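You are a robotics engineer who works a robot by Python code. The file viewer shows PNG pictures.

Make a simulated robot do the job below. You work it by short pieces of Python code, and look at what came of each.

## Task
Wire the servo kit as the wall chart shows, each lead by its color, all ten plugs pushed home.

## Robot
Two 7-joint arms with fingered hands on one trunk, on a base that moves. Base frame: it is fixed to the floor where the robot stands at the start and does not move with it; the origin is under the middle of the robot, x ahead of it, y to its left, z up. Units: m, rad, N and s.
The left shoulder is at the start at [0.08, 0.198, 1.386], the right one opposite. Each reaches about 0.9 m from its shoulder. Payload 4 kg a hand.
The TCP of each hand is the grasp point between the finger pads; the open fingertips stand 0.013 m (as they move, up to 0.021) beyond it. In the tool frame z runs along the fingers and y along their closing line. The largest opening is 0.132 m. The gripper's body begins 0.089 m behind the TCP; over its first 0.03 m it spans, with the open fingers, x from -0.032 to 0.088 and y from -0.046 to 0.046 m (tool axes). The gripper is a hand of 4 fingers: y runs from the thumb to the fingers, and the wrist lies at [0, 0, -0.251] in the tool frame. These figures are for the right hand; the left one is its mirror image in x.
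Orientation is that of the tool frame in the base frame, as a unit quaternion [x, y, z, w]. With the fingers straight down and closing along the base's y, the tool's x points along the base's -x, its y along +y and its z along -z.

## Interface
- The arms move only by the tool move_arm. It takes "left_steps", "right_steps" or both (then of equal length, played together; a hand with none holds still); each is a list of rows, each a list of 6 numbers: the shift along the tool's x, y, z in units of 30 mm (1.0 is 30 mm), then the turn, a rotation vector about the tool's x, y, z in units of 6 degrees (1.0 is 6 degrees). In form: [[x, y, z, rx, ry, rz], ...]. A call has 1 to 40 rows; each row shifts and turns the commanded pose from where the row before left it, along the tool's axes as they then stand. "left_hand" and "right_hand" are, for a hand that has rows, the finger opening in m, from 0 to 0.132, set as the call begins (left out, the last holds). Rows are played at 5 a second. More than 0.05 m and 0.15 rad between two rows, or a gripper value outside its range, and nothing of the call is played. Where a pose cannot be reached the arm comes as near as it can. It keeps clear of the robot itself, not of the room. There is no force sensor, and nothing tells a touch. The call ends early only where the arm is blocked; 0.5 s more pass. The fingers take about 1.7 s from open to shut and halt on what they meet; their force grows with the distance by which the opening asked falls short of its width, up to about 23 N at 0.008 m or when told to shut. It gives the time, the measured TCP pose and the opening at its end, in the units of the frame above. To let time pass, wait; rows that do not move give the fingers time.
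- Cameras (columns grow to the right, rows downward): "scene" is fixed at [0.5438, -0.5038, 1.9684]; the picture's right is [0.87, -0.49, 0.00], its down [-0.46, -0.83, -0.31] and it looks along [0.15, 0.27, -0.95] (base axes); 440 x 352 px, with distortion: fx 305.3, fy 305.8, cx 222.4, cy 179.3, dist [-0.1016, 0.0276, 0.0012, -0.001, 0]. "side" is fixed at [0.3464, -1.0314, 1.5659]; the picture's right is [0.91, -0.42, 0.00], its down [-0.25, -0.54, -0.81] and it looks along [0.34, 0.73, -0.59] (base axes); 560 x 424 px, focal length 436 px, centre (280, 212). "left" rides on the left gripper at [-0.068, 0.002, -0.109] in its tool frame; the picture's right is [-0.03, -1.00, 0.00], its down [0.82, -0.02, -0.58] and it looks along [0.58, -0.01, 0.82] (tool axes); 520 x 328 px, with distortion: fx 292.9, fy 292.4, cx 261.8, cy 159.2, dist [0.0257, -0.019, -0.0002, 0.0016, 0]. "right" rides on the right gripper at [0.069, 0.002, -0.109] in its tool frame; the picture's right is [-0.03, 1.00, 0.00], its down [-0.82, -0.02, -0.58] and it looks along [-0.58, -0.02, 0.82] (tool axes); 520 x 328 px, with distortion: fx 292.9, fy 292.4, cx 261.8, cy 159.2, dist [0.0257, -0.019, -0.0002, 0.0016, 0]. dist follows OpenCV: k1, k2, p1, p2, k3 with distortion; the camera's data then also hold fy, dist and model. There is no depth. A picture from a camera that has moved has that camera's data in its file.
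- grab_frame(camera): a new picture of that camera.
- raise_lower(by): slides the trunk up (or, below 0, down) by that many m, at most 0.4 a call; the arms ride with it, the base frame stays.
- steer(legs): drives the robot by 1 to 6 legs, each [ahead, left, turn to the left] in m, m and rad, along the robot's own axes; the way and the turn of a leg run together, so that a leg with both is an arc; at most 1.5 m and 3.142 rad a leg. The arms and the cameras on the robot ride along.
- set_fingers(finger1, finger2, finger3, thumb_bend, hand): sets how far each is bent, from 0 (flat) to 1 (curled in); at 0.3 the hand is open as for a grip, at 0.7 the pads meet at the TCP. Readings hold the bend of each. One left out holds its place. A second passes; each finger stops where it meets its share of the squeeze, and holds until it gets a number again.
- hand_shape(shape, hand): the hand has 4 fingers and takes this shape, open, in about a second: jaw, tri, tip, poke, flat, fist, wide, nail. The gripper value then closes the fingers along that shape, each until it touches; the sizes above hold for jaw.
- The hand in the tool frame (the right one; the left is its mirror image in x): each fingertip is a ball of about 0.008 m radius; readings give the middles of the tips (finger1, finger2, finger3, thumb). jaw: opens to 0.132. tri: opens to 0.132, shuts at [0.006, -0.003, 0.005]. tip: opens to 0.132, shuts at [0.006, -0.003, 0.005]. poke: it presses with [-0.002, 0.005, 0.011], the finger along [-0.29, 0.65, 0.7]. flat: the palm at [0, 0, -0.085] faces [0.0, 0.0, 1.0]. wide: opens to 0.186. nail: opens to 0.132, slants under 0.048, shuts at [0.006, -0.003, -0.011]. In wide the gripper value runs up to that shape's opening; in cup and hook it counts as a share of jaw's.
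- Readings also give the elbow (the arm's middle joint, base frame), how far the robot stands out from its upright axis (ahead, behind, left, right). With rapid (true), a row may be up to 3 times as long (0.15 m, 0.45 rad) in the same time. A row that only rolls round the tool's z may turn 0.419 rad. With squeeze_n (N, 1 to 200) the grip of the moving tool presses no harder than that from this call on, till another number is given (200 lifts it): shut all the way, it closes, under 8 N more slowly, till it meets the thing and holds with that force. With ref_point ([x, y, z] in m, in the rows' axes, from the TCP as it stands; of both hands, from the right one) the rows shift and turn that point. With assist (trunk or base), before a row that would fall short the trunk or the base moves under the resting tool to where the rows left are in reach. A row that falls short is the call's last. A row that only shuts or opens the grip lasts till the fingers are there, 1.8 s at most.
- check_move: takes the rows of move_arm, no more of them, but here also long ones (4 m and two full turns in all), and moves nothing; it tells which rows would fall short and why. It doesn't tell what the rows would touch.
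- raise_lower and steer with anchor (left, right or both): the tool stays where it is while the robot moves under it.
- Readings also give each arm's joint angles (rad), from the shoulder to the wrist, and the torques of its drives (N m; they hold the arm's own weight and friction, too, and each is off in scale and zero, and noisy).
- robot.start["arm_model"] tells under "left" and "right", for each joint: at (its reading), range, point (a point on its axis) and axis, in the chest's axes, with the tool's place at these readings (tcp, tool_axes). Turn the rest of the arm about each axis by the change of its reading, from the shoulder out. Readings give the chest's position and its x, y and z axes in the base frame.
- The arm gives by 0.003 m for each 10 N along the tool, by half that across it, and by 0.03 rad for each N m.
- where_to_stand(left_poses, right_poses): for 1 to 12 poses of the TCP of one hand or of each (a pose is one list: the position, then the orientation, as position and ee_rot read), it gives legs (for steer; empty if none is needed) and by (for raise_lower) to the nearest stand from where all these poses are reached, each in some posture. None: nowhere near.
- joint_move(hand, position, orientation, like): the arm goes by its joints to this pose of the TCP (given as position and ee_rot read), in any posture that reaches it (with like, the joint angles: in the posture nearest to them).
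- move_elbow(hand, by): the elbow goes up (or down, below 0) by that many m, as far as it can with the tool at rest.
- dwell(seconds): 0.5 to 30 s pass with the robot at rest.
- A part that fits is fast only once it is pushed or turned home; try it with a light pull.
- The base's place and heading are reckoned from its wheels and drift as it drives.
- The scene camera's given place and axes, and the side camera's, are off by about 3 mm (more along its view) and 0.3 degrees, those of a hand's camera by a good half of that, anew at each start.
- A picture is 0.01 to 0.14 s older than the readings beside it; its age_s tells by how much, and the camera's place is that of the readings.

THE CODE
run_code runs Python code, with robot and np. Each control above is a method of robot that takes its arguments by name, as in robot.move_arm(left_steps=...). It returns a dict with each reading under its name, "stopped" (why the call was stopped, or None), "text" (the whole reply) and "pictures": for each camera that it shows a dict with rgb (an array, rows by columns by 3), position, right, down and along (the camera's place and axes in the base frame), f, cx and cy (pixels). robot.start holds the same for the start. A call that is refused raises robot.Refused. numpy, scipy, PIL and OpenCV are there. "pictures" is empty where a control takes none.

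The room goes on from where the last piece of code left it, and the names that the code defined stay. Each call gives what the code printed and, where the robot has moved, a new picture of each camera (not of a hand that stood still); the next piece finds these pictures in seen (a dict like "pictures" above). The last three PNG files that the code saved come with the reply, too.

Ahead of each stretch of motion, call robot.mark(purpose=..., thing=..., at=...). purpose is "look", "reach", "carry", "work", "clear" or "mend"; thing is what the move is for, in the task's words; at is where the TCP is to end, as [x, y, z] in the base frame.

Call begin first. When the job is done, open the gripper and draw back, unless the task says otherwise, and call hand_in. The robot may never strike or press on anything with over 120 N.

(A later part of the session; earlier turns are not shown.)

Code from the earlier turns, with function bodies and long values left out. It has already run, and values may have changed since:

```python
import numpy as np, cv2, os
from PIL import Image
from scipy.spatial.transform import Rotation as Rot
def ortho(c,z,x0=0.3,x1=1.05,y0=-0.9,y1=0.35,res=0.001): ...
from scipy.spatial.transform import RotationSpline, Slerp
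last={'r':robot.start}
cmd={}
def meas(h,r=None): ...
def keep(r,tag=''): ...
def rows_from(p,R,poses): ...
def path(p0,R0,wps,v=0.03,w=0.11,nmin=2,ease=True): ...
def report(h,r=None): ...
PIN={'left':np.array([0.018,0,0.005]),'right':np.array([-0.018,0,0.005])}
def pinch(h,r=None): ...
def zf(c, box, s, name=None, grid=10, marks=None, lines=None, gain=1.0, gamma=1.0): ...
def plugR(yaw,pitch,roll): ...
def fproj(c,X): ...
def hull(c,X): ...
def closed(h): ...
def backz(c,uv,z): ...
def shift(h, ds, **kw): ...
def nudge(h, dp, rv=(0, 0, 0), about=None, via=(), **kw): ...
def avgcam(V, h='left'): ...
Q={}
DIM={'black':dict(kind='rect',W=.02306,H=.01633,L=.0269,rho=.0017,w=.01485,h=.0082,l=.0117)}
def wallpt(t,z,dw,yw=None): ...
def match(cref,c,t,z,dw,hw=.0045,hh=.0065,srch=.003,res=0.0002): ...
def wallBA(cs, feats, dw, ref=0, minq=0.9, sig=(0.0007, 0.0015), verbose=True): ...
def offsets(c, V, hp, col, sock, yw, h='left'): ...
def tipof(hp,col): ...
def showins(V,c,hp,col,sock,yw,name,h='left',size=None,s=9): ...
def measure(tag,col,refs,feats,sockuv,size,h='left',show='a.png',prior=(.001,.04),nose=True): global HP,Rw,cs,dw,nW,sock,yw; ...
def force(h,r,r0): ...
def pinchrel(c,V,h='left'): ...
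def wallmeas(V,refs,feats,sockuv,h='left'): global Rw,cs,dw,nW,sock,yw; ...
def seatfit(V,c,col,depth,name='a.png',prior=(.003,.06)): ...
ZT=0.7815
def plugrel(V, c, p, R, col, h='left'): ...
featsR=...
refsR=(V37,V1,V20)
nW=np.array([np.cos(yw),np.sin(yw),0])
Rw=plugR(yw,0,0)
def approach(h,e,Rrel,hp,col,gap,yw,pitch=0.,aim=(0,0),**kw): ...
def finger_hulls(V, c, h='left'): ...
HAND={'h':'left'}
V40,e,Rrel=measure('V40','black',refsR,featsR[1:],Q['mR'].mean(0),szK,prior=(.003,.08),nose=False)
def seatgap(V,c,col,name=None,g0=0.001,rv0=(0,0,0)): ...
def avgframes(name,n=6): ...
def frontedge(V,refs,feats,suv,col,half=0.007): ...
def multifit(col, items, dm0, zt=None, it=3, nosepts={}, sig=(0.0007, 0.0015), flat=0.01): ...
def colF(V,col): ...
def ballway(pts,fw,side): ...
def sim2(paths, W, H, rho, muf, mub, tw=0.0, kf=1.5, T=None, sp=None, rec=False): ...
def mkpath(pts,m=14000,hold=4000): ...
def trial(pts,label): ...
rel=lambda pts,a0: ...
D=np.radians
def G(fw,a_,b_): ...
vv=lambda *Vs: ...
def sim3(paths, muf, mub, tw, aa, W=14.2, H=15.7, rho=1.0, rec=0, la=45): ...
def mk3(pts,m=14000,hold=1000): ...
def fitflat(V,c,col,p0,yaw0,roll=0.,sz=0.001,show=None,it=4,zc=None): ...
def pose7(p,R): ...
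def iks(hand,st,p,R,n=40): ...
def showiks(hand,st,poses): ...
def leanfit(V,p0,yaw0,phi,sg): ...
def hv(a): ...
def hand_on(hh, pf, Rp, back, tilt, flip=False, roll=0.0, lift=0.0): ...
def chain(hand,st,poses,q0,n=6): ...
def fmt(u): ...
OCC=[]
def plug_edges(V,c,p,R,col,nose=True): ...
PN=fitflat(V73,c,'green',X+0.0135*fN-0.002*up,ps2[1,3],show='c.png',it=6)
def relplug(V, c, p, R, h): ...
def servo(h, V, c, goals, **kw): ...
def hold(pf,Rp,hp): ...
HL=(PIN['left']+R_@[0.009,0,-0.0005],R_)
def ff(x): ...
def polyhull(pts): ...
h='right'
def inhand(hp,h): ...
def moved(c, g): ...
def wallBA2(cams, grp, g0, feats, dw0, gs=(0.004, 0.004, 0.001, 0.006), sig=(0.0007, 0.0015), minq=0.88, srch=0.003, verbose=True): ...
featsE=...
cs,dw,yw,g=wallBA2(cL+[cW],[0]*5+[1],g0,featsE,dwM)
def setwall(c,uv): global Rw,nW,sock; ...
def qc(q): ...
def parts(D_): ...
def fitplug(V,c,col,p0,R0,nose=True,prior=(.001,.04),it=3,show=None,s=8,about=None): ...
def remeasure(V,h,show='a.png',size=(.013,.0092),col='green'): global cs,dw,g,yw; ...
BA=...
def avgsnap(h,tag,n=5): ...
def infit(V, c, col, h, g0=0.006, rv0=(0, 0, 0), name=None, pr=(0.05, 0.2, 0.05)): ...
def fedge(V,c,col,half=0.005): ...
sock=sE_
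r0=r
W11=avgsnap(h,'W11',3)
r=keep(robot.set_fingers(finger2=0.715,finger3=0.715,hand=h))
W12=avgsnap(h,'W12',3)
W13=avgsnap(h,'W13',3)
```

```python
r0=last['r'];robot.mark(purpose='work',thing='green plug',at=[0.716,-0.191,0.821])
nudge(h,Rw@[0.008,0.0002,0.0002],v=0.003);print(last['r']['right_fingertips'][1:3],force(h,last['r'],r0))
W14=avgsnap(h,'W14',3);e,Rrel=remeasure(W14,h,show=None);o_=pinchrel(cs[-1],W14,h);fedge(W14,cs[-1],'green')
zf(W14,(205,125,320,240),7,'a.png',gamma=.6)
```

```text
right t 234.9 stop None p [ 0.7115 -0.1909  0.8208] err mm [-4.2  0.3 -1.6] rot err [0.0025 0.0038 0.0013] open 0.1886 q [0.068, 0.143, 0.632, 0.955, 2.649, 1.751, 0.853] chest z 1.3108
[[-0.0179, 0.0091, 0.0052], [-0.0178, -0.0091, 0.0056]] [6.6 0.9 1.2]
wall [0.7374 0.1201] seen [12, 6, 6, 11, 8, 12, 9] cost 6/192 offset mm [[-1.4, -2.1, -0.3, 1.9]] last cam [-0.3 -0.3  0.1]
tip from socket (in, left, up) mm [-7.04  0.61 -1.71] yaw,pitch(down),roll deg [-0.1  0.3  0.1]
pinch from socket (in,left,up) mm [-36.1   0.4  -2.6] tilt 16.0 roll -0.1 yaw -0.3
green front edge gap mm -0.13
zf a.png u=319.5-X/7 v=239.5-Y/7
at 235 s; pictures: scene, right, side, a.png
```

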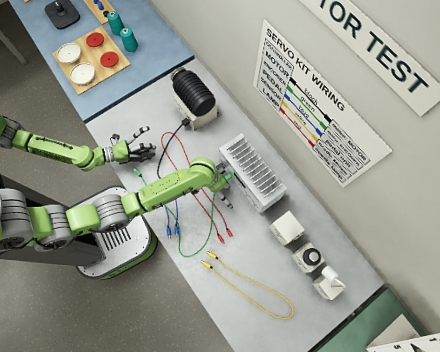

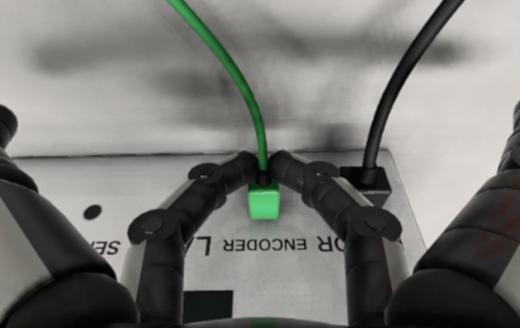

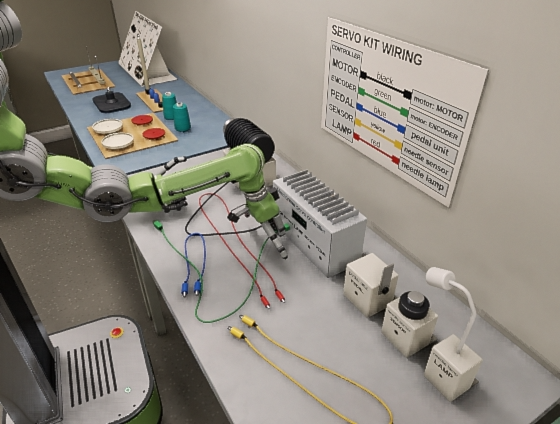

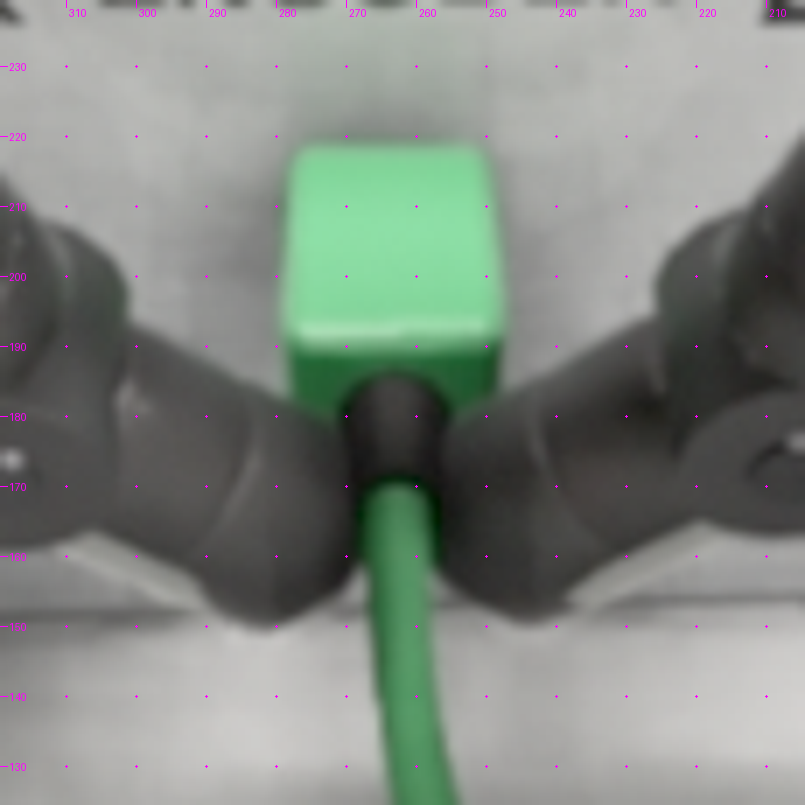

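```python
import inspect
robot.mark(purpose='work',thing='green plug in controller ENCODER socket',at=[float(x) for x in cmd['right'][0]])
print('F now',force('right',last['r'],r0))
r=shift('right',[nW*0.0025],v=0.0015)
print('F press',force('right',r,r0))
V=avgsnap('right','W15',3);W15=V;e,Rrel=remeasure(V,'right',show=None);fedge(V,cs[-1],'green');pinchrel(cs[-1],V,'right')
r=shift('right',[-nW*0.0078],v=0.003)
print('F pull',force('right',r,r0))
V=avgsnap('right','W16',3);W16=V;e,Rrel=remeasure(V,'right',show=None);fedge(V,cs[-1],'green');pinchrel(cs[-1],V,'right')
u=fproj(cs[-1],sock)[0].astype(int);zf(V,(u[0]-55,u[1]-70,u[0]+55,u[1]+40),7,'a.png',gamma=.7)
print(r['right_finger tips'] if 'right_finger tips' in r else [k for k in r.keys()])
```

```text
F now [6.6 0.9 1.2]
right t 235.6 stop None p [ 0.7119 -0.1912  0.8208] err mm [-6.3 -0.3 -1.6] rot err [ 0.001   0.0038 -0.0029] open 0.1886 q [0.07, 0.15, 0.627, 0.948, 2.651, 1.747, 0.853] chest z 1.3103
pinch [ 0.7305 -0.1892  0.821 ]
F press [10.6  0.6  0.6]
wall [0.7374 0.1201] seen [12, 6, 6, 11, 8, 12, 9] cost 6/192 offset mm [[-1.4, -2.1, -0.4, 1.9]] last cam [-0.3 -0.2  0.1]
tip from socket (in, left, up) mm [-6.65  0.29 -1.81] yaw,pitch(down),roll deg [-0.2  0.3  0.1]
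green front edge gap mm -0.23
pinch from socket (in,left,up) mm [-35.7   0.2  -2.7] tilt 16.0 roll -0.1 yaw -0.5
right t 237.5 stop None p [ 0.7112 -0.1919  0.8234] err mm [ 0.8 -0.   1. ] rot err [ 0.0008 -0.0025  0.0011] open 0.1886 q [0.07, 0.12, 0.646, 0.976, 2.644, 1.759, 0.846] chest z 1.3114
pinch [ 0.7298 -0.1898  0.8237]
F pull [-5.6  0.9  2.2]
wall [0.7374 0.1203] seen [12, 6, 6, 11, 8, 12, 9] cost 6/192 offset mm [[-1.5, -1.9, -0.3, 1.2]] last cam [-0.4 -0.1  0.3]
tip from socket (in, left, up) mm [-8.81  0.69  0.53] yaw,pitch(down),roll deg [-0.1 -0.   0. ]
green front edge gap mm -0.86
pinch from socket (in,left,up) mm [-37.9   0.5  -0.5] tilt 16.3 roll -0.2 yaw -0.3
zf a.png u=317.5-X/7 v=245.5-Y/7
['stopped', 'text', 'clock', 'left_position', 'left_ee_rot', 'left_opening', 'left_shape', 'left_bend', 'left_fingertips', 'left_joint angles', 'left_joint torques', 'left_elbow', 'right_position', 'right_ee_rot', 'right_opening', 'right_shape', 'right_bend', 'right_fingertips', 'right_joint angles', 'right_joint torques', 'right_elbow', "right joints allow a turn about the tool's z of", 'trunk travel left (down, up)', 'robot x, y, heading', 'stands out', 'chest position', 'chest axes', 'pictures']
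at 237 s; pictures: scene, side, a.png
```

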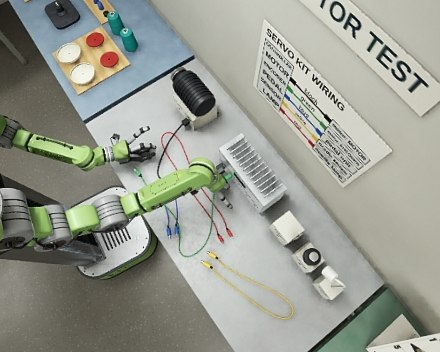

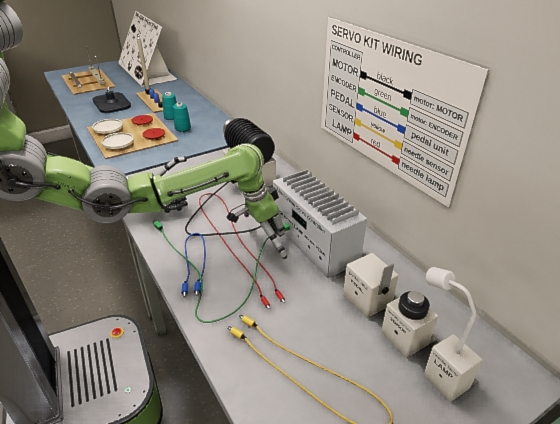

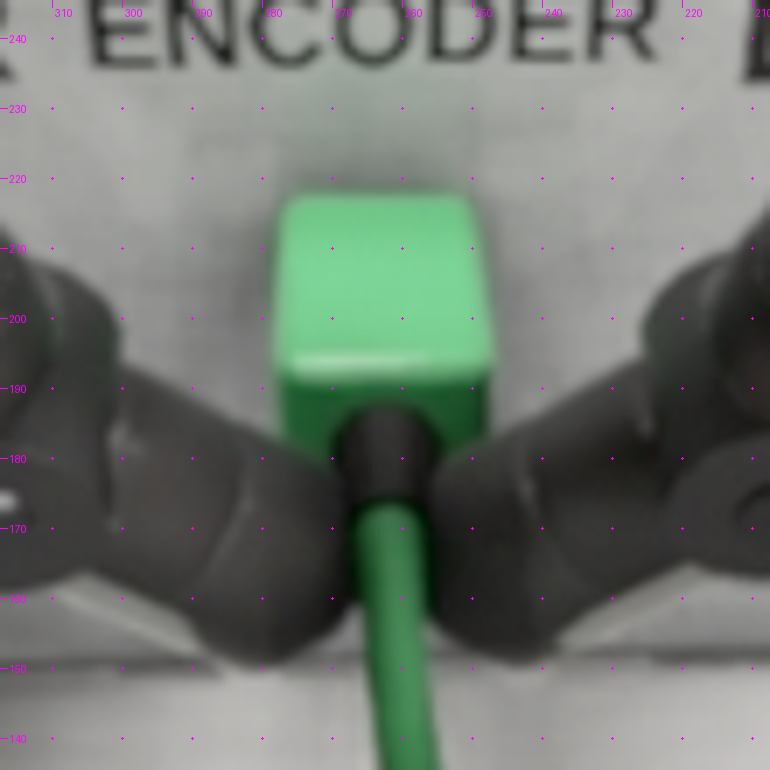

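```python
robot.mark(purpose='clear',thing='green plug in controller ENCODER socket',at=[float(x) for x in cmd['right'][0]])
r=keep(robot.set_fingers(hand='right',finger2=0.645,finger3=0.63))
print(r['right_bend'],r['right_fingertips'],r['left_bend'],r['left_fingertips'])
S=avgframes('scene');Sd=avgframes('side')
a=ortho(S,ZT+0.007,0.35,0.85,-0.8,0.25,0.001);b=ortho(Sd,ZT+0.007,0.35,0.85,-0.8,0.25,0.001)
Image.fromarray(np.vstack([np.array(a),np.array(b)])).save('a.png')
print(PN, HL)
print(meas('left'),pinch('left'))
```

```text
[0.01, 0.64, 0.63, 0.0] [[0.0179, 0.103, -0.0141], [-0.0184, 0.0173, 0.0053], [-0.0178, -0.0195, 0.006], [0.0184, -0.1013, -0.0147]] [0.6, 0.61, 0.61, 0.0] [[-0.0178, 0.0235, 0.0049], [0.0183, 0.0224, 0.0059], [0.0193, -0.0233, 0.0057], [-0.0183, -0.1009, -0.015]]
(array([0.4422, 0.0328, 0.7908]), array([[-0.3049, -0.9524, -0.0014],
       [ 0.9524, -0.3049, -0.0005],
       [ 0.    , -0.0015,  1.    ]])) (array([0.0096, 0.    , 0.0018]), array([[-0.9122, -0.0021,  0.4096],
       [ 0.0028,  0.9999,  0.0114],
       [-0.4096,  0.0115, -0.9122]]))
(array([0.5388, 0.0644, 0.8456]), array([[-0.1413, -0.3163,  0.9381],
       [-0.9842, -0.0569, -0.1675],
       [ 0.1064, -0.9469, -0.3033]])) [0.5409 0.0458 0.846 ]
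at 238 s; pictures: scene, side, a.png
```

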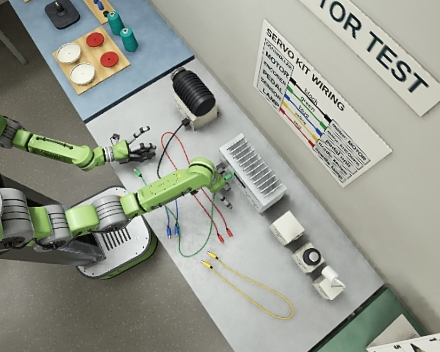

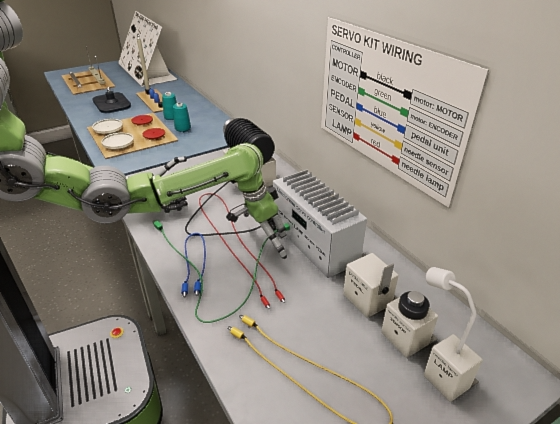

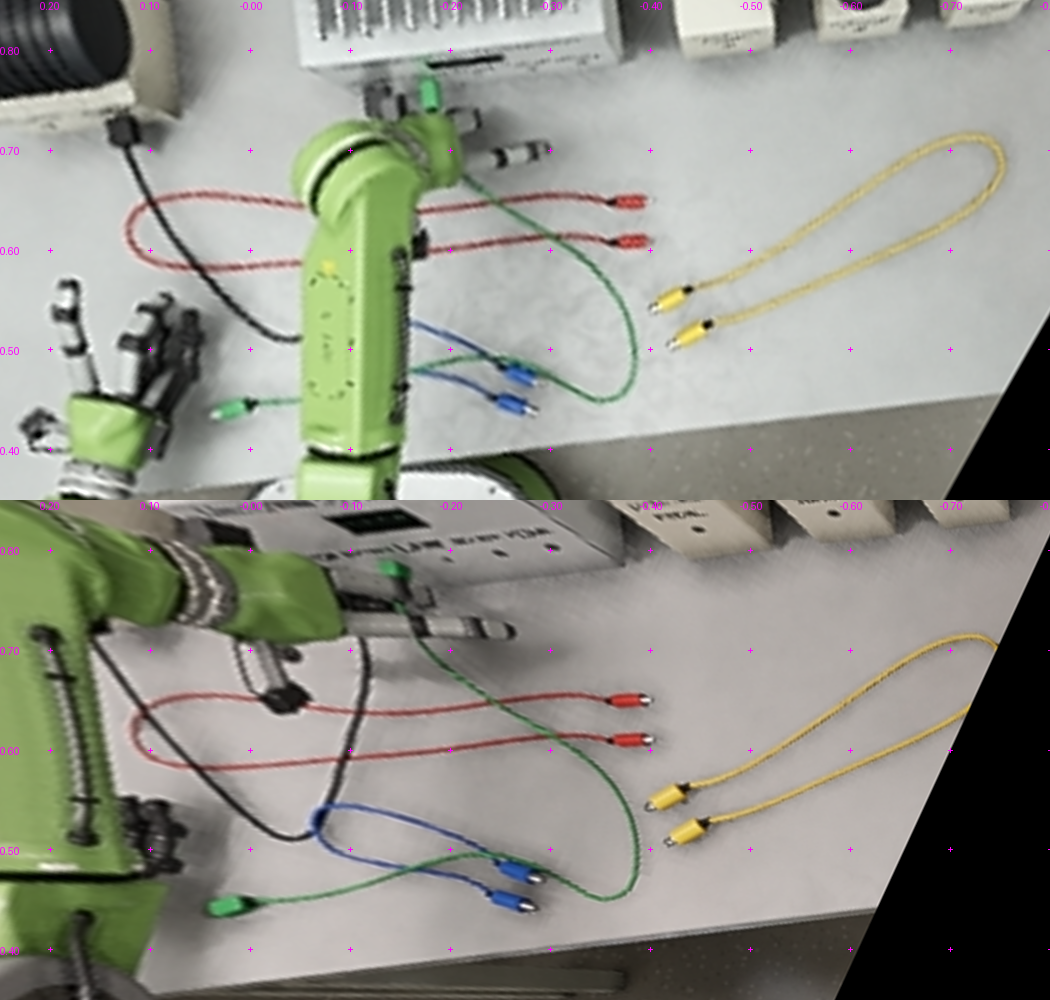

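```python
import types
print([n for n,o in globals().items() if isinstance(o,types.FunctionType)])
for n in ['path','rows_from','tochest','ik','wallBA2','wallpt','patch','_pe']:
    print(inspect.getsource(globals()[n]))
print(refsR.__class__,featsR,Q.keys(),Q['mL40'])
print(featsE, BA['grp'],BA['gi'],BA['si'],BA['suv'],len(BA['cams']))
u=qc(Q['mL40']).astype(int);zf(V40,(u[0]-60,u[1]-30,u[0]+40,u[1]+50),9,'a.png',gamma=.8)
```

```text
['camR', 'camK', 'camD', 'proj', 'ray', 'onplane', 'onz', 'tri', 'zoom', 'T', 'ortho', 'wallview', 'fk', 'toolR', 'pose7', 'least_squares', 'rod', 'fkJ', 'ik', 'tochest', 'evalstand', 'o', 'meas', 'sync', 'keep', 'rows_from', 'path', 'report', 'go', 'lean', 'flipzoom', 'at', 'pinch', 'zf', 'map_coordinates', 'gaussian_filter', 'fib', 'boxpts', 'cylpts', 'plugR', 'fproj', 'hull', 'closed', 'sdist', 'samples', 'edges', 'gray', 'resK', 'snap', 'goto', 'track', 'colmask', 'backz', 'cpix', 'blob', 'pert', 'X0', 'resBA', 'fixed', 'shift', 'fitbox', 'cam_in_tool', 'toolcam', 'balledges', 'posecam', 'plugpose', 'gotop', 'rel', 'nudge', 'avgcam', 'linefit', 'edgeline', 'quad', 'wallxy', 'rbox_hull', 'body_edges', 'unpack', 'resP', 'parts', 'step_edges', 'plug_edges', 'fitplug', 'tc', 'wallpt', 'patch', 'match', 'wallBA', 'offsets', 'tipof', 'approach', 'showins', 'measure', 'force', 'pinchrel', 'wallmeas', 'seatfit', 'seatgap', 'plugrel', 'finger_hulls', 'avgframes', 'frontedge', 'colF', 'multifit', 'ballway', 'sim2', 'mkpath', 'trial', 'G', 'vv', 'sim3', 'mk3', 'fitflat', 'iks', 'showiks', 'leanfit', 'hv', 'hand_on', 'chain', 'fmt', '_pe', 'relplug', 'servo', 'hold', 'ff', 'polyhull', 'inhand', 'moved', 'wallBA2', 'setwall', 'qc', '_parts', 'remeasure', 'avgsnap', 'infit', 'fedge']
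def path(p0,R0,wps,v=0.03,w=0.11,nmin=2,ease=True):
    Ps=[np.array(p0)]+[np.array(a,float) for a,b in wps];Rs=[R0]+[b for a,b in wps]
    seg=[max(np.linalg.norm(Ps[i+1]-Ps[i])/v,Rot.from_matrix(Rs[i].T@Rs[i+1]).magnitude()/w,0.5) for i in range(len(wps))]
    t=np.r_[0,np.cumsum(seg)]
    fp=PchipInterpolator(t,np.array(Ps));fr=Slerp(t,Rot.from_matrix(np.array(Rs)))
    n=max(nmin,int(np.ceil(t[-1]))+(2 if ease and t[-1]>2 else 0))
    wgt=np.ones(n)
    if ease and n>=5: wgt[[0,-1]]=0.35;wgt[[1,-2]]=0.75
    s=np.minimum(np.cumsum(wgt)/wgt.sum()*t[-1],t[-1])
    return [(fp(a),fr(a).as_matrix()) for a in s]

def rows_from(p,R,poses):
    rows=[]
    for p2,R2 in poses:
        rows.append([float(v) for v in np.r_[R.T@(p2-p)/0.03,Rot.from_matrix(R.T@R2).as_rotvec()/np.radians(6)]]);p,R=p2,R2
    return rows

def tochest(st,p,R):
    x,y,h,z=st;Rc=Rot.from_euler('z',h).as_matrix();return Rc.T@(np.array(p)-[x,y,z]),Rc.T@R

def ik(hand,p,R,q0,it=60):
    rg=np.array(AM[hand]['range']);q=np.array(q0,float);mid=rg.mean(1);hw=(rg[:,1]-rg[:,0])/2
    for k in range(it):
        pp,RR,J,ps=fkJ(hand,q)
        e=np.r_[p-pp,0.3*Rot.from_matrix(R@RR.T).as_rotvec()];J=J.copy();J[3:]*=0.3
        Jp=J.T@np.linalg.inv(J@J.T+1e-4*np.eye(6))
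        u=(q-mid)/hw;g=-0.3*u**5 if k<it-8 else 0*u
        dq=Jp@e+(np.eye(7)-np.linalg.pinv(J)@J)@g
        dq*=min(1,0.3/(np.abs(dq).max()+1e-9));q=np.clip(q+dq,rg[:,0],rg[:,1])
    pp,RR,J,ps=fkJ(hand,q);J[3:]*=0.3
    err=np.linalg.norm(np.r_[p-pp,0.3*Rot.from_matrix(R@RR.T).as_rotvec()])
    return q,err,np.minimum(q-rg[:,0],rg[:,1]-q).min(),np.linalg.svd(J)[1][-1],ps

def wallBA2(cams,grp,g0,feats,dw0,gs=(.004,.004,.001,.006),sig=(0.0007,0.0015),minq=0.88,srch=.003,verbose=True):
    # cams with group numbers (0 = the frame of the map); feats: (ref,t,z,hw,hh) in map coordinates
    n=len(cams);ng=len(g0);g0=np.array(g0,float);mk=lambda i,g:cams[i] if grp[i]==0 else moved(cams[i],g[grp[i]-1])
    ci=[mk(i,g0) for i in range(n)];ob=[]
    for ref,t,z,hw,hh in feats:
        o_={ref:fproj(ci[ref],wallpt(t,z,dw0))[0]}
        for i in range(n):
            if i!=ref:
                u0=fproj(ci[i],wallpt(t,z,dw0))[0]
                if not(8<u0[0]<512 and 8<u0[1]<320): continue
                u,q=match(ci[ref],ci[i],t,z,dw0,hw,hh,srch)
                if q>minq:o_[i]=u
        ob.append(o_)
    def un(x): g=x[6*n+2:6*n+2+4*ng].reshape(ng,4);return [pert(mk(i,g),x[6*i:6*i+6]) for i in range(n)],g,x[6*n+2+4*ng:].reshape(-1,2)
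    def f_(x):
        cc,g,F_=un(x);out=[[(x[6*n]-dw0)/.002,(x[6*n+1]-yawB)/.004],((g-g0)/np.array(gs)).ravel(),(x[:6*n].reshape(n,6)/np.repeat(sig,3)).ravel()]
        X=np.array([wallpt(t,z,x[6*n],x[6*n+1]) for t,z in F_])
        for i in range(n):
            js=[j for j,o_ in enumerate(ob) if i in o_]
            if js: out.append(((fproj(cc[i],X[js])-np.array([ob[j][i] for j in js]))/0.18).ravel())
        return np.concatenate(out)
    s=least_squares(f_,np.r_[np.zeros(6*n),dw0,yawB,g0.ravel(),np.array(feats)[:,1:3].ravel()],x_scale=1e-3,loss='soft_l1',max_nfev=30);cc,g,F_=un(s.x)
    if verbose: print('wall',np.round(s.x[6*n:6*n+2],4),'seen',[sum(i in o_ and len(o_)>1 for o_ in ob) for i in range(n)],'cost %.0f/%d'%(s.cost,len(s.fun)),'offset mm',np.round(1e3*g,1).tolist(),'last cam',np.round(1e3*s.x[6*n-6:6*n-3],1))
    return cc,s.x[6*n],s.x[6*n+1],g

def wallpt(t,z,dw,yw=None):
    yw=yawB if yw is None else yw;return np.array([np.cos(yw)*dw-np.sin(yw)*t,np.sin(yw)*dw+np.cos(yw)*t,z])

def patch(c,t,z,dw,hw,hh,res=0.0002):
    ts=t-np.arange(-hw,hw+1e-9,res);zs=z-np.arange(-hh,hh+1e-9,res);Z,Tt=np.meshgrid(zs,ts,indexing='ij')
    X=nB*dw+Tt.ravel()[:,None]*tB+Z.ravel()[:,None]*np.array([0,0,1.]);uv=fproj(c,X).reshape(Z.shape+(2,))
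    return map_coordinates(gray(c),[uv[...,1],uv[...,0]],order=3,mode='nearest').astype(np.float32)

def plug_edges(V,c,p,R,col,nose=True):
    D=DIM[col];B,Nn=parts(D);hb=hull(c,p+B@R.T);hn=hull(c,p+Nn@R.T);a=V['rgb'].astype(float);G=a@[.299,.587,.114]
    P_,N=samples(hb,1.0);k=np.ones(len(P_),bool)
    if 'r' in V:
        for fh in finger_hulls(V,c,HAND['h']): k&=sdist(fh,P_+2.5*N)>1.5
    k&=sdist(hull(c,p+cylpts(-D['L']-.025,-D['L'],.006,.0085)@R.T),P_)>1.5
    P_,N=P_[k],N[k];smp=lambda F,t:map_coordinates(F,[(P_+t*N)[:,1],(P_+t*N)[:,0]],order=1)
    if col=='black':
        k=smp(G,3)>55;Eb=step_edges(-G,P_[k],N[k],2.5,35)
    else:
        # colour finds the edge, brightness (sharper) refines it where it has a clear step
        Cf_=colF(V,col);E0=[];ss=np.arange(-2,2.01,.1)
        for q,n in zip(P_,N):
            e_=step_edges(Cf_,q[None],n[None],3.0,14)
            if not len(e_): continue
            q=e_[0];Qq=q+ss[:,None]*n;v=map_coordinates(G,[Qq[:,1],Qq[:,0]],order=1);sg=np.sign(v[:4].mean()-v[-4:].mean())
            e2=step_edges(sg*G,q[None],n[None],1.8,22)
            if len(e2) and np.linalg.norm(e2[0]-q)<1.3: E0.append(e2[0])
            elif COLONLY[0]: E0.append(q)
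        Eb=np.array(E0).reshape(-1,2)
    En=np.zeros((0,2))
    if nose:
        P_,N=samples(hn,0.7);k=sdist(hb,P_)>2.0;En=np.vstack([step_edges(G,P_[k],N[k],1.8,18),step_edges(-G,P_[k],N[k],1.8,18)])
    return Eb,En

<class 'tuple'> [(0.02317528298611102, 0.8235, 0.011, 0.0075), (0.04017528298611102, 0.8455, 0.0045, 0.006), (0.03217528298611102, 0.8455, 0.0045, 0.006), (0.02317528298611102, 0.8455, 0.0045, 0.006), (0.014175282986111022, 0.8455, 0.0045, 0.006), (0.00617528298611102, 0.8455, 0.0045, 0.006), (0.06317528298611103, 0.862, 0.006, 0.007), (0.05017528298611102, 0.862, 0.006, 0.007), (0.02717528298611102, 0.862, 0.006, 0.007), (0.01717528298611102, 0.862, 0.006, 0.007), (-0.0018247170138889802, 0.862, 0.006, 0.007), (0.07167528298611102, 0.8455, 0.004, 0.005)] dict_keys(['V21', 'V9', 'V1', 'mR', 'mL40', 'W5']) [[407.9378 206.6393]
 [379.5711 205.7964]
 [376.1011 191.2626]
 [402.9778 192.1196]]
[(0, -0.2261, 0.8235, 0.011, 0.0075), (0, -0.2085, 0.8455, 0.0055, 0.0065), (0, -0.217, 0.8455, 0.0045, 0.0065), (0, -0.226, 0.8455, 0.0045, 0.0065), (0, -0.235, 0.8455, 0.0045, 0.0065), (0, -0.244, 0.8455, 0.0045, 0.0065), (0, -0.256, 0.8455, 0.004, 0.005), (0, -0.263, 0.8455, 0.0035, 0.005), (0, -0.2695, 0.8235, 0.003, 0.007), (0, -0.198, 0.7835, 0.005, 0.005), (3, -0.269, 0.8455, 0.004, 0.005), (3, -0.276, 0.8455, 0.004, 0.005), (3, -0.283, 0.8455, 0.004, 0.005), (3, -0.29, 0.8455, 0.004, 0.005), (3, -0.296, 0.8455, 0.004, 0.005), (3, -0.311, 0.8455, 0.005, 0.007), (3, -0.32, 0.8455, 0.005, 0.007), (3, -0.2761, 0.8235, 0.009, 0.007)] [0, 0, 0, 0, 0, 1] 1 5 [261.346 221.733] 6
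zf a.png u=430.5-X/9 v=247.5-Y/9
at 238 s; pictures: a.png
```

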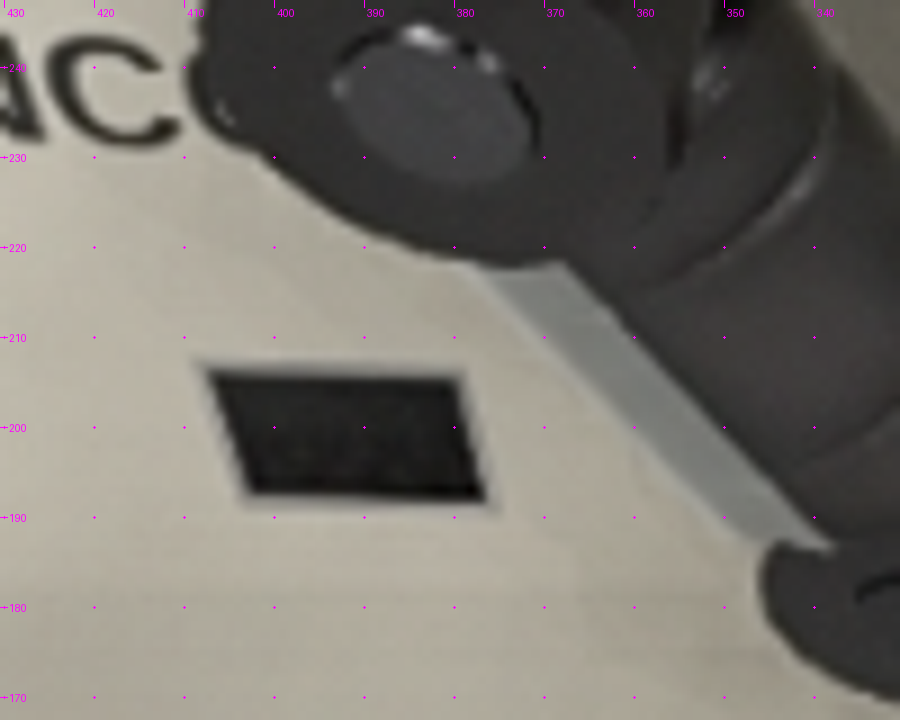

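```python
def go2(wl,wr,v=0.03,w=0.11,check=False,dl=0,dr=0,stretch=True,**kw):
    # both hands at once; dl, dr: rows of delay
    out={}
    pl=path(*cmd['left'],wl,v,w);pr=path(*cmd['right'],wr,v,w)
    n=max(len(pl)+dl,len(pr)+dr)
    if stretch:
        for k,(ww,dd) in {'left':(wl,dl),'right':(wr,dr)}.items(): out[k]=path(*cmd[k],ww,v,w,nmin=n-dd)
    else: out={'left':pl,'right':pr}
    a={}
    for k,dd in(('left',dl),('right',dr)):
        rows=[[0.]*6]*dd+rows_from(*cmd[k],out[k]);a[k+'_steps']=rows+[[0.]*6]*(n-len(rows))
    if check: print(n,'rows',robot.check_move(**a)['text']);return
    r=keep(robot.move_arm(**a,**kw))
    for k in out: cmd[k]=out[k][-1];report(k)
    return r
def corr(h,wps):
    pm,Rm=meas(h);pc,Rc=cmd[h];dp=pc-pm;dR=Rc@Rm.T;return [(p+dp,dR@R) for p,R in wps]
r=last['r'];st=(*r['chest position'][:2],r['robot x, y, heading'][2],r['chest position'][2]);print(st,r['robot x, y, heading'])
pN,RN=PN
pick=hand_on('left',pN,RN,.008,D(15),True);pre=hand_on('left',pN,RN,.008,D(15),True,lift=.03)
for pf in ([0.54,0.055,ZT+0.062],[0.54,0.055,ZT+0.12],[0.56,0.07,ZT+0.12],[0.53,0.08,ZT+0.12]):
    Rp=plugR(D(100),0,-D(72));ho=hold(pf,Rp,HL)
    o_=chain('left',st,[meas('left'),pre,pick,pre,ho],r['left_joint angles'])
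    rh=hand_on('right',np.array(pf),Rp,.020,D(18),False,D(90));rp=(rh[0]-Rp[:,0]*0.04,rh[1])
    ins=hand_on('right',np.array([0.721,0.181,0.8236]),plugR(0.12,0,0),.04,D(17))
    o2=chain('right',st,[meas('right'),rp,rh,ins],r['right_joint angles'])
    print(pf)
    for nm,(q,e,m,s,P_) in zip('now pre pick pre ho'.split(),o_): print('  L',nm,np.round(q,2),'e %.3f m %.2f s %.3f'%(e,m,s),np.round(P_[3]+[st[0],st[1],st[3]],2))
    for nm,(q,e,m,s,P_) in zip('now rp rh ins'.split(),o2): print('  R',nm,np.round(q,2),'e %.3f m %.2f s %.3f'%(e,m,s),np.round(P_[3]+[st[0],st[1],st[3]],2))
```

```text
(0.0919, 0.0307, -0.004, 1.311) [0.0941, 0.0346, -0.004]
[0.54, 0.055, 0.8434999999999999]
  L now [-0.74 -0.51  0.09  1.86  1.76  0.68  1.27] e 0.000 m 0.55 s 0.058 [0.08 0.31 1.  ]
  L pre [-0.44 -0.33  0.29  1.99  2.56  2.2   0.03] e 0.000 m 0.31 s 0.088 [0.15 0.24 0.98]
  L pick [-0.46 -0.27  0.18  1.96  2.63  2.07  0.11] e 0.000 m 0.24 s 0.097 [0.15 0.24 0.98]
  L pre [-0.44 -0.31  0.26  2.01  2.55  2.21  0.03] e 0.000 m 0.31 s 0.088 [0.15 0.24 0.98]
  L ho [-0.63 -0.53  0.07  1.87  1.88  0.44  1.25] e 0.000 m 0.53 s 0.037 [0.07 0.3  1.  ]
  R now [0.06 0.31 0.22 1.28 2.6  1.86 0.8 ] e 0.000 m 0.26 s 0.130 [ 0.34 -0.18  1.03]
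  R rp [-0.17  0.04  1.    0.58  2.51  2.48 -0.86] e 0.000 m 0.36 s 0.101 [ 0.34 -0.14  1.09]
  R rh [-0.26  0.06  0.96  0.62  2.55  2.45 -0.75] e 0.000 m 0.31 s 0.102 [ 0.34 -0.12  1.09]
  R ins [-0.67  0.6   0.08  1.01  2.46  1.72  1.59] e 0.000 m 0.40 s 0.092 [ 0.35 -0.02  1.06]
[0.54, 0.055, 0.9015]
  L now [-0.74 -0.51  0.09  1.86  1.76  0.68  1.27] e 0.000 m 0.55 s 0.058 [0.08 0.31 1.  ]
  L pre [-0.44 -0.33  0.29  1.99  2.56  2.2   0.03] e 0.000 m 0.31 s 0.088 [0.15 0.24 0.98]
  L pick [-0.46 -0.27  0.18  1.96  2.63  2.07  0.11] e 0.000 m 0.24 s 0.097 [0.15 0.24 0.98]
  L pre [-0.44 -0.31  0.26  2.01  2.55  2.21  0.03] e 0.000 m 0.31 s 0.088 [0.15 0.24 0.98]
  L ho [-0.63 -0.6   0.16  2.03  2.17  0.55  0.88] e 0.000 m 0.54 s 0.039 [0.06 0.31 1.01]
  R now [0.06 0.31 0.22 1.28 2.6  1.86 0.8 ] e 0.000 m 0.26 s 0.130 [ 0.34 -0.18  1.03]
  R rp [-0.17 -0.01  1.28  0.41  2.41  2.61 -0.94] e 0.000 m 0.25 s 0.099 [ 0.34 -0.14  1.13]
  R rh [-0.26  0.    1.24  0.46  2.46  2.58 -0.82] e 0.000 m 0.28 s 0.100 [ 0.34 -0.12  1.12]
  R ins [-0.67  0.59  0.09  1.    2.46  1.72  1.59] e 0.000 m 0.40 s 0.092 [ 0.35 -0.02  1.06]
[0.56, 0.07, 0.9015]
  L now [-0.74 -0.51  0.09  1.86  1.76  0.68  1.27] e 0.000 m 0.55 s 0.058 [0.08 0.31 1.  ]
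  L pre [-0.44 -0.33  0.29  1.99  2.56  2.2   0.03] e 0.000 m 0.31 s 0.088 [0.15 0.24 0.98]
  L pick [-0.46 -0.27  0.18  1.96  2.63  2.07  0.11] e 0.000 m 0.24 s 0.097 [0.15 0.24 0.98]
  L pre [-0.44 -0.31  0.26  2.01  2.55  2.21  0.03] e 0.000 m 0.31 s 0.088 [0.15 0.24 0.98]
  L ho [-0.49 -0.6   0.21  1.99  2.42  0.45  0.66] e 0.000 m 0.44 s 0.031 [0.06 0.29 1.  ]
  R now [0.06 0.31 0.22 1.28 2.6  1.86 0.8 ] e 0.000 m 0.26 s 0.130 [ 0.34 -0.18  1.03]
  R rp [-0.19  0.13  1.15  0.4   2.44  2.58 -0.9 ] e 0.000 m 0.28 s 0.096 [ 0.36 -0.13  1.13]
  R rh [-0.27  0.14  1.1   0.45  2.49  2.55 -0.79] e 0.000 m 0.31 s 0.097 [ 0.36 -0.11  1.13]
  R ins [-0.67  0.6   0.08  1.01  2.46  1.72  1.59] e 0.000 m 0.40 s 0.092 [ 0.35 -0.02  1.06]
[0.53, 0.08, 0.9015]
  L now [-0.74 -0.51  0.09  1.86  1.76  0.68  1.27] e 0.000 m 0.55 s 0.058 [0.08 0.31 1.  ]
  L pre [-0.44 -0.33  0.29  1.99  2.56  2.2   0.03] e 0.000 m 0.31 s 0.088 [0.15 0.24 0.98]
  L pick [-0.46 -0.27  0.18  1.96  2.63  2.07  0.11] e 0.000 m 0.24 s 0.097 [0.15 0.24 0.98]
  L pre [-0.44 -0.31  0.26  2.01  2.55  2.21  0.03] e 0.000 m 0.31 s 0.088 [0.15 0.24 0.98]
  L ho [-0.53 -0.67  0.16  2.07  2.29  0.44  0.8 ] e 0.000 m 0.48 s 0.029 [0.04 0.31 1.02]
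  R now [0.06 0.31 0.22 1.28 2.6  1.86 0.8 ] e 0.000 m 0.26 s 0.130 [ 0.34 -0.18  1.03]
  R rp [-0.23 -0.04  1.28  0.45  2.44  2.6  -0.87] e 0.000 m 0.27 s 0.099 [ 0.33 -0.13  1.12]
  R rh [-0.31 -0.01  1.23  0.5   2.49  2.56 -0.75] e 0.000 m 0.30 s 0.101 [ 0.33 -0.11  1.12]
  R ins [-0.67  0.6   0.09  1.    2.46  1.72  1.59] e 0.000 m 0.40 s 0.092 [ 0.35 -0.02  1.06]
at 238 s; pictures: none, as the robot has not moved
```

```python
DIM['green']=DIM['gstand']
PF=np.array([0.54,0.055,ZT+0.12]);Rp=plugR(D(100),0,-D(72))
rh=hand_on('right',PF,Rp,.020,D(18),False,D(90));wait=(rh[0]-Rp[:,0]*0.09+[0,0,0.025],rh[1])
p,R=meas('right');w1=(p-R[:,2]*0.045,R)
Rm=Slerp([0,1],Rot.from_matrix([R,wait[1]]))(0.35).as_matrix();w2=(np.array([0.655,-0.15,0.915]),Rm)
pre=hand_on('left',pN,RN,.008,D(15),True,lift=.032)
robot.mark(purpose='reach',thing='second green plug',at=[float(x) for x in pre[0]])
go2(corr('left',[pre]),corr('right',[w1,w2,wait]),check=True)
r=go2(corr('left',[pre]),corr('right',[w1,w2,wait]))
r=keep(robot.set_fingers(hand='left',finger1=0.0,finger2=0.62,finger3=0.62));print(r['left_bend'])
if r['left_bend'][0]>0.05: r=keep(robot.set_fingers(hand='left',finger1=0.0));print(r['left_bend'])
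HAND['h']='left';OCC.clear();V83=V=avgsnap('left','V83',3);c=avgcam(V,'left')
u=fproj(c,pN)[0].astype(int);B,Nn=parts(DIM['green'])
zf(V,(u[0]-70,u[1]-60,u[0]+70,u[1]+70),6,'a.png',gamma=.7,lines=[closed(hull(c,pN+B@RN.T))])
```

```text
19 rows every row is in reach
left fingertips at the last pose, as now bent (base frame): [[0.409, 0.061, 0.811], [0.421, 0.028, 0.819], [0.464, 0.042, 0.819], [0.527, 0.103, 0.829]]
right fingertips at the last pose, as now bent (base frame): [[0.471, -0.11, 0.963], [0.542, -0.057, 0.931], [0.576, -0.05, 0.918], [0.662, -0.076, 0.9]]
left t 242.6 stop None p [0.4373 0.0521 0.8204] err mm [ 0.7 -0.9  0.4] rot err [ 0.0009 -0.0026 -0.0051] open 0.1115 q [-0.442, -0.604, 0.768, 1.677, 2.646, 2.039, 0.096] chest z 1.3148
right t 242.6 stop None p [ 0.5619 -0.0703  0.925 ] err mm [0.5 2.3 0.1] rot err [0.0005 0.0014 0.0064] open 0.1886 q [-0.065, -0.003, 1.407, 0.279, 2.295, 2.705, -1.131] chest z 1.3148
[0.31, 0.62, 0.62, 0.0]
[0.03, 0.62, 0.62, 0.0]
zf a.png u=325.5-X/6 v=200.5-Y/6
at 245 s; pictures: scene, right, left, side, a.png
```

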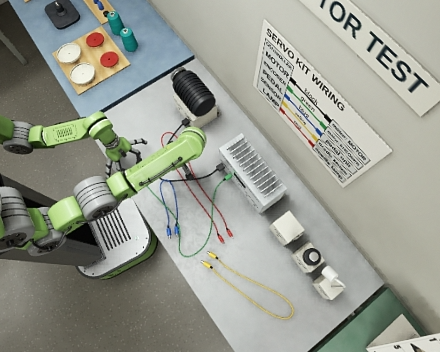

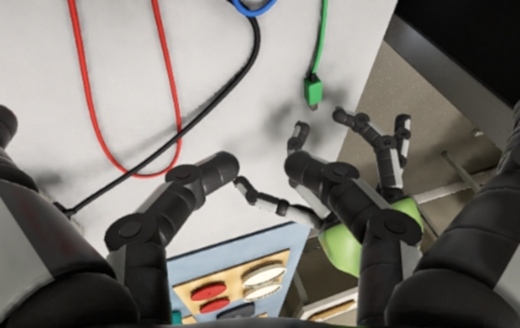

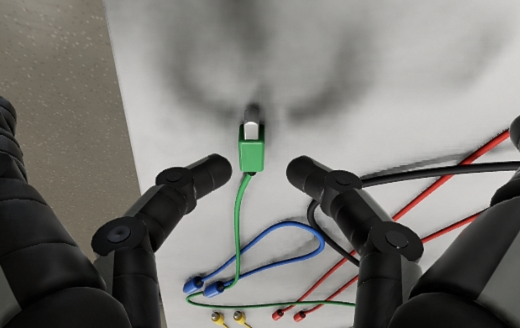

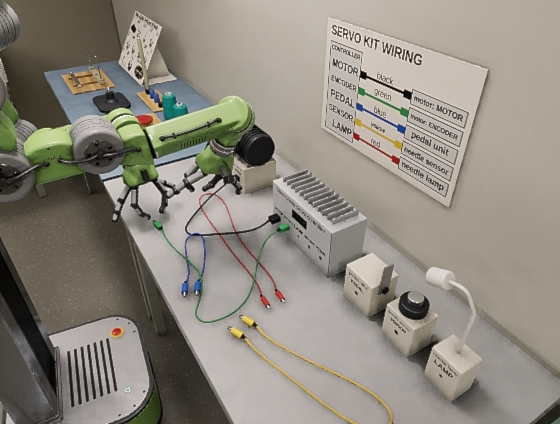

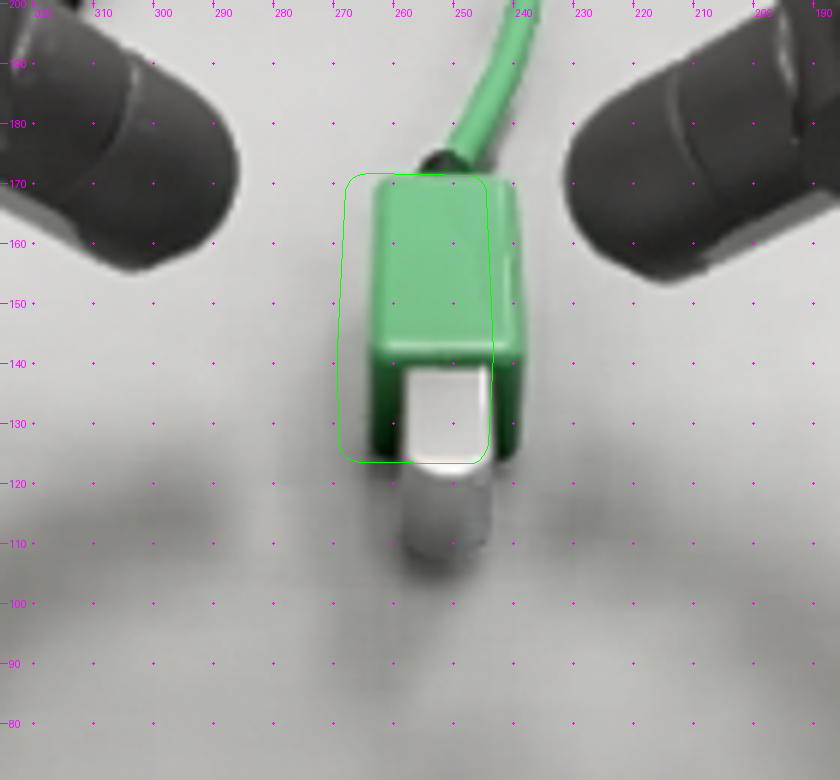

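```python
u=fproj(c,pN+RN@[-.013,0,.008])[0];d0=backz(c,[u+[-5.3,0]],0.798)[0]-backz(c,[u],0.798)[0]
p1,R1=fitflat(V,c,'green',pN+d0,D(107.7),show='a.png',sz=0.0007)
print(p1,np.degrees(Rot.from_matrix(R1).as_euler('ZYX')))
relplug(V,c,p1,R1,'left')
print(HL[1].T@(PIN['left']-HL[0]))
```

```text
flat fit pts 90 rms 0.26
zf a.png u=305.5-X/7 v=200.5-Y/7
[0.4391 0.0336 0.7922] [107.2907   0.      -0.0471]
pinch in plug axes (fwd,left,up) mm [ 0.1 -4.2 27.7]
[-0.009   0.      0.0005]
at 245 s; pictures: a.png
```

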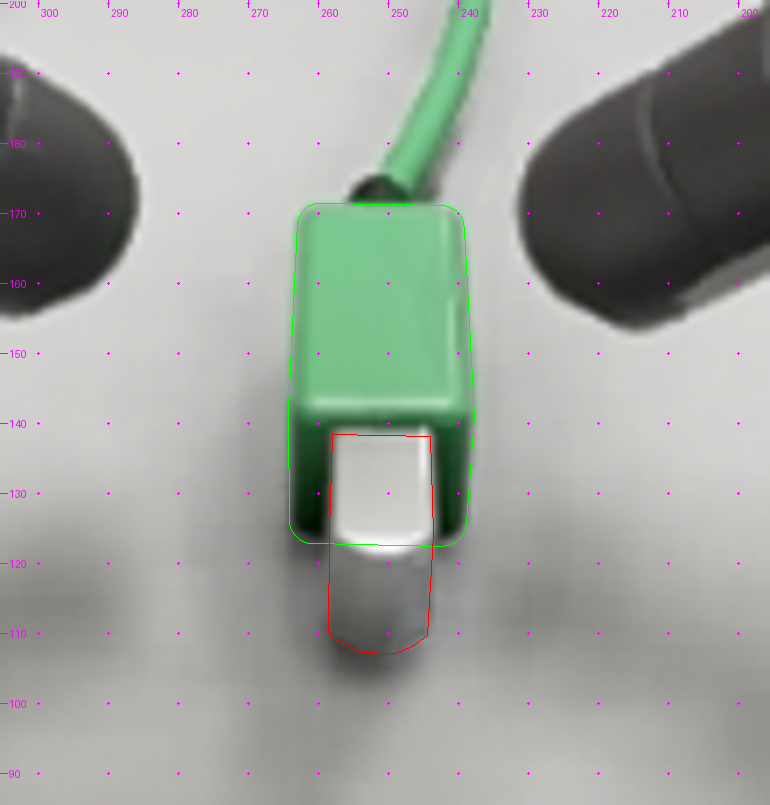

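```python
p1,R1=fitflat(V,c,'green',p1,D(107.3),sz=0.00015,zc=0.7898);print(p1)
PN=(p1,R1);pg=p1.copy();pg[2]=0.7908
goal=hand_on('left',pg,R1,.008,D(15),True);mid=hand_on('left',pg,R1,.008,D(15),True,lift=.014)
robot.mark(purpose='reach',thing='second green plug',at=[float(x) for x in goal[0]])
r0=last['r'];r=servo('left',V,c,[mid,goal],v=0.008)
print('pinch',pinch('left'),'F',force('left',r,r0))
r=keep(robot.set_fingers(hand='left',finger2=0.69,finger3=0.69));print(r['left_bend'],r['left_fingertips'])
V84=V=avgsnap('left','V84',3);c=avgcam(V,'left')
p2,R2=fitplug(V,c,'green',p1,R1,nose=False,prior=(.001,.04),show='a.png');relplug(V,c,p2,R2,'left');print(p2,np.degrees(Rot.from_matrix(R2).as_euler('ZYX')))
```

```text
flat fit pts 89 rms 0.38
[0.4397 0.0312 0.7903]
left t 246.9 stop None p [0.436  0.0417 0.7923] err mm [0.3 0.1 1.5] rot err [-0.0024 -0.001  -0.0009] open 0.1891 q [-0.471, -0.555, 0.693, 1.628, 2.707, 1.927, 0.171] chest z 1.3147
pinch [0.4416 0.0239 0.7922] F [ 0.7 -1.7 -1.9]
[0.0, 0.66, 0.67, 0.0] [[-0.0186, 0.1031, -0.0133], [0.0175, 0.014, 0.0069], [0.018, -0.0134, 0.0073], [-0.0183, -0.1009, -0.015]]
plug fit: pts 43 0 rms px 0.14 bias 0.27 change mm [-0.86  0.4  -0.65] deg [ 0.3 -0.3 -0.2]
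zf a.png u=302.5-X/8 v=220.5-Y/8
pinch in plug axes (fwd,left,up) mm [-8.2 -0.1  2.7]
[0.4389 0.0316 0.7897] [107.0435  -0.2614   0.418 ]
at 248 s; pictures: scene, left, side, a.png
```

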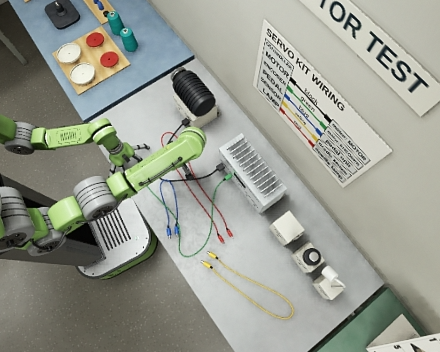

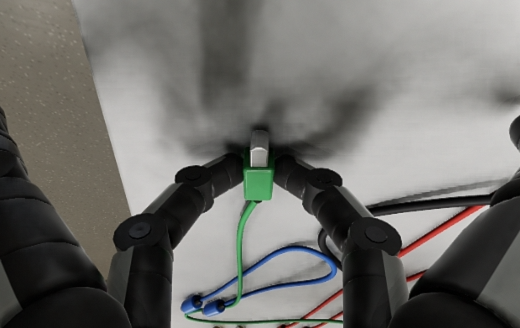

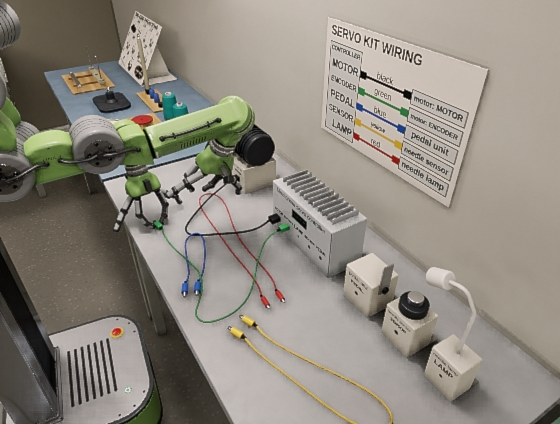

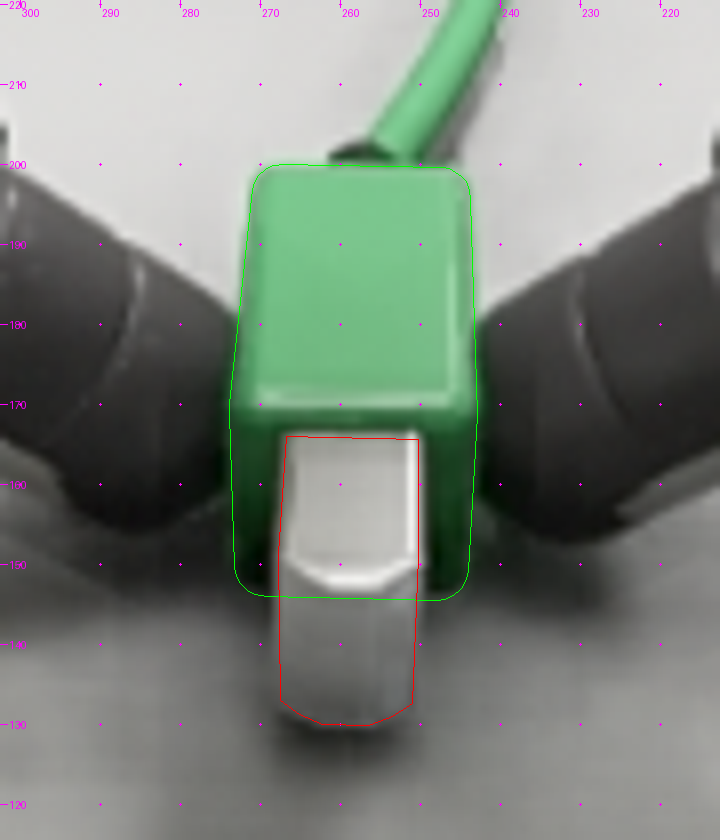

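```python
pt,Rt=relplug(V,c,p2,R2,'left');HL=(Rt.T@(p2-pt),Rt.T@R2)
PF=np.array([0.54,0.055,0.908]);Rp=plugR(D(100),0,-D(72))
wl=[hold(p2+[0,0,0.03],R2,HL),hold([0.475,0.04,0.875],plugR(D(104),0,-D(24)),HL),hold(PF,Rp,HL)]
ps=path(*cmd['left'],corr('left',wl),0.02,0.11)
print('finger1 low',np.round([ (p+R@[-.018,.105,-.015])[2]-.01 for p,R in ps],3))
rh=hand_on('right',PF,Rp,.020,D(18),False,D(90));rp=(rh[0]-Rp[:,0]*0.04+[0,0,0.008],rh[1])
robot.mark(purpose='carry',thing='second green plug',at=[float(x) for x in wl[-1][0]])
r=keep(robot.set_fingers(hand='right',finger2=0.60,finger3=0.60))
n=len(ps)
go2(corr('left',wl),corr('right',[rp]),v=0.02,check=True,dr=n-4)
r=go2(corr('left',wl),corr('right',[rp]),v=0.02,dr=n-4)
print(r['left_fingertips'],r['right_fingertips'])
HAND['h']='left';V85=V=avgsnap('left','V85',3);c=avgcam(V,'left');pt,Rt=relplug(V,c,PF,Rp,'left')
p3,R3=fitplug(V,c,'green',pt+Rt@HL[0],Rt@HL[1],nose=False,prior=(.001,.1),show='a.png');relplug(V,c,p3,R3,'left');print(p3,np.degrees(Rot.from_matrix(R3).as_euler('ZYX')))
W17=W=avgsnap('right','W17',4);cw=avgcam(W,'right');u=fproj(cw,p3)[0].astype(int);B,Nn=parts(DIM['green'])
zf(W,(u[0]-60,u[1]-70,u[0]+60,u[1]+40),7,'b.png',gamma=.7,lines=[closed(hull(cw,p3+B@R3.T))])
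```

```text
pinch in plug axes (fwd,left,up) mm [-8.2 -0.1  2.7]
finger1 low [0.798 0.812 0.823 0.828 0.832 0.833 0.831 0.827 0.823 0.819 0.816 0.812 0.808 0.804 0.801 0.8  ]
17 rows every row is in reach
left fingertips at the last pose, as now bent (base frame): [[0.494, 0.078, 0.812], [0.537, 0.046, 0.895], [0.545, 0.047, 0.919], [0.554, 0.09, 1.006]]
right fingertips at the last pose, as now bent (base frame): [[0.461, -0.061, 0.954], [0.527, -0.01, 0.924], [0.571, -0.002, 0.908], [0.653, -0.028, 0.892]]
left t 253.3 stop None p [0.5357 0.0639 0.9062] err mm [-0.2 -1.4 -0.9] rot err [ 0.0034 -0.0009 -0.0061] open 0.189 q [-0.836, -0.654, 0.353, 1.894, 1.78, 0.913, 1.068] chest z 1.3147
right t 253.3 stop None p [ 0.5511 -0.024   0.915 ] err mm [-1.1  0.5 -1.1] rot err [-0.001   0.0038  0.003 ] open 0.1886 q [-0.166, -0.026, 1.332, 0.405, 2.351, 2.681, -0.993] chest z 1.3147
[[-0.0186, 0.1031, -0.0133], [0.0175, 0.014, 0.0069], [0.018, -0.0134, 0.0073], [-0.0183, -0.1009, -0.015]] [[0.0179, 0.103, -0.0141], [-0.0179, 0.0243, 0.0053], [-0.0182, -0.024, 0.0057], [0.0184, -0.1013, -0.0147]]
pinch in plug axes (fwd,left,up) mm [-8.4  2.1  2. ]
plug fit: pts 61 0 rms px 0.87 bias 0.25 change mm [0.07 0.46 0.17] deg [-1.7 -2.3  1.4]
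zf a.png u=302.5-X/8 v=220.5-Y/8
pinch in plug axes (fwd,left,up) mm [-8.5 -0.2  2.4]
[0.5393 0.055  0.9057] [102.3589   0.2106 -73.7954]
zf b.png u=316.5-X/7 v=246.5-Y/7
at 254 s; pictures: scene, right, left, side, a.png, b.png
```

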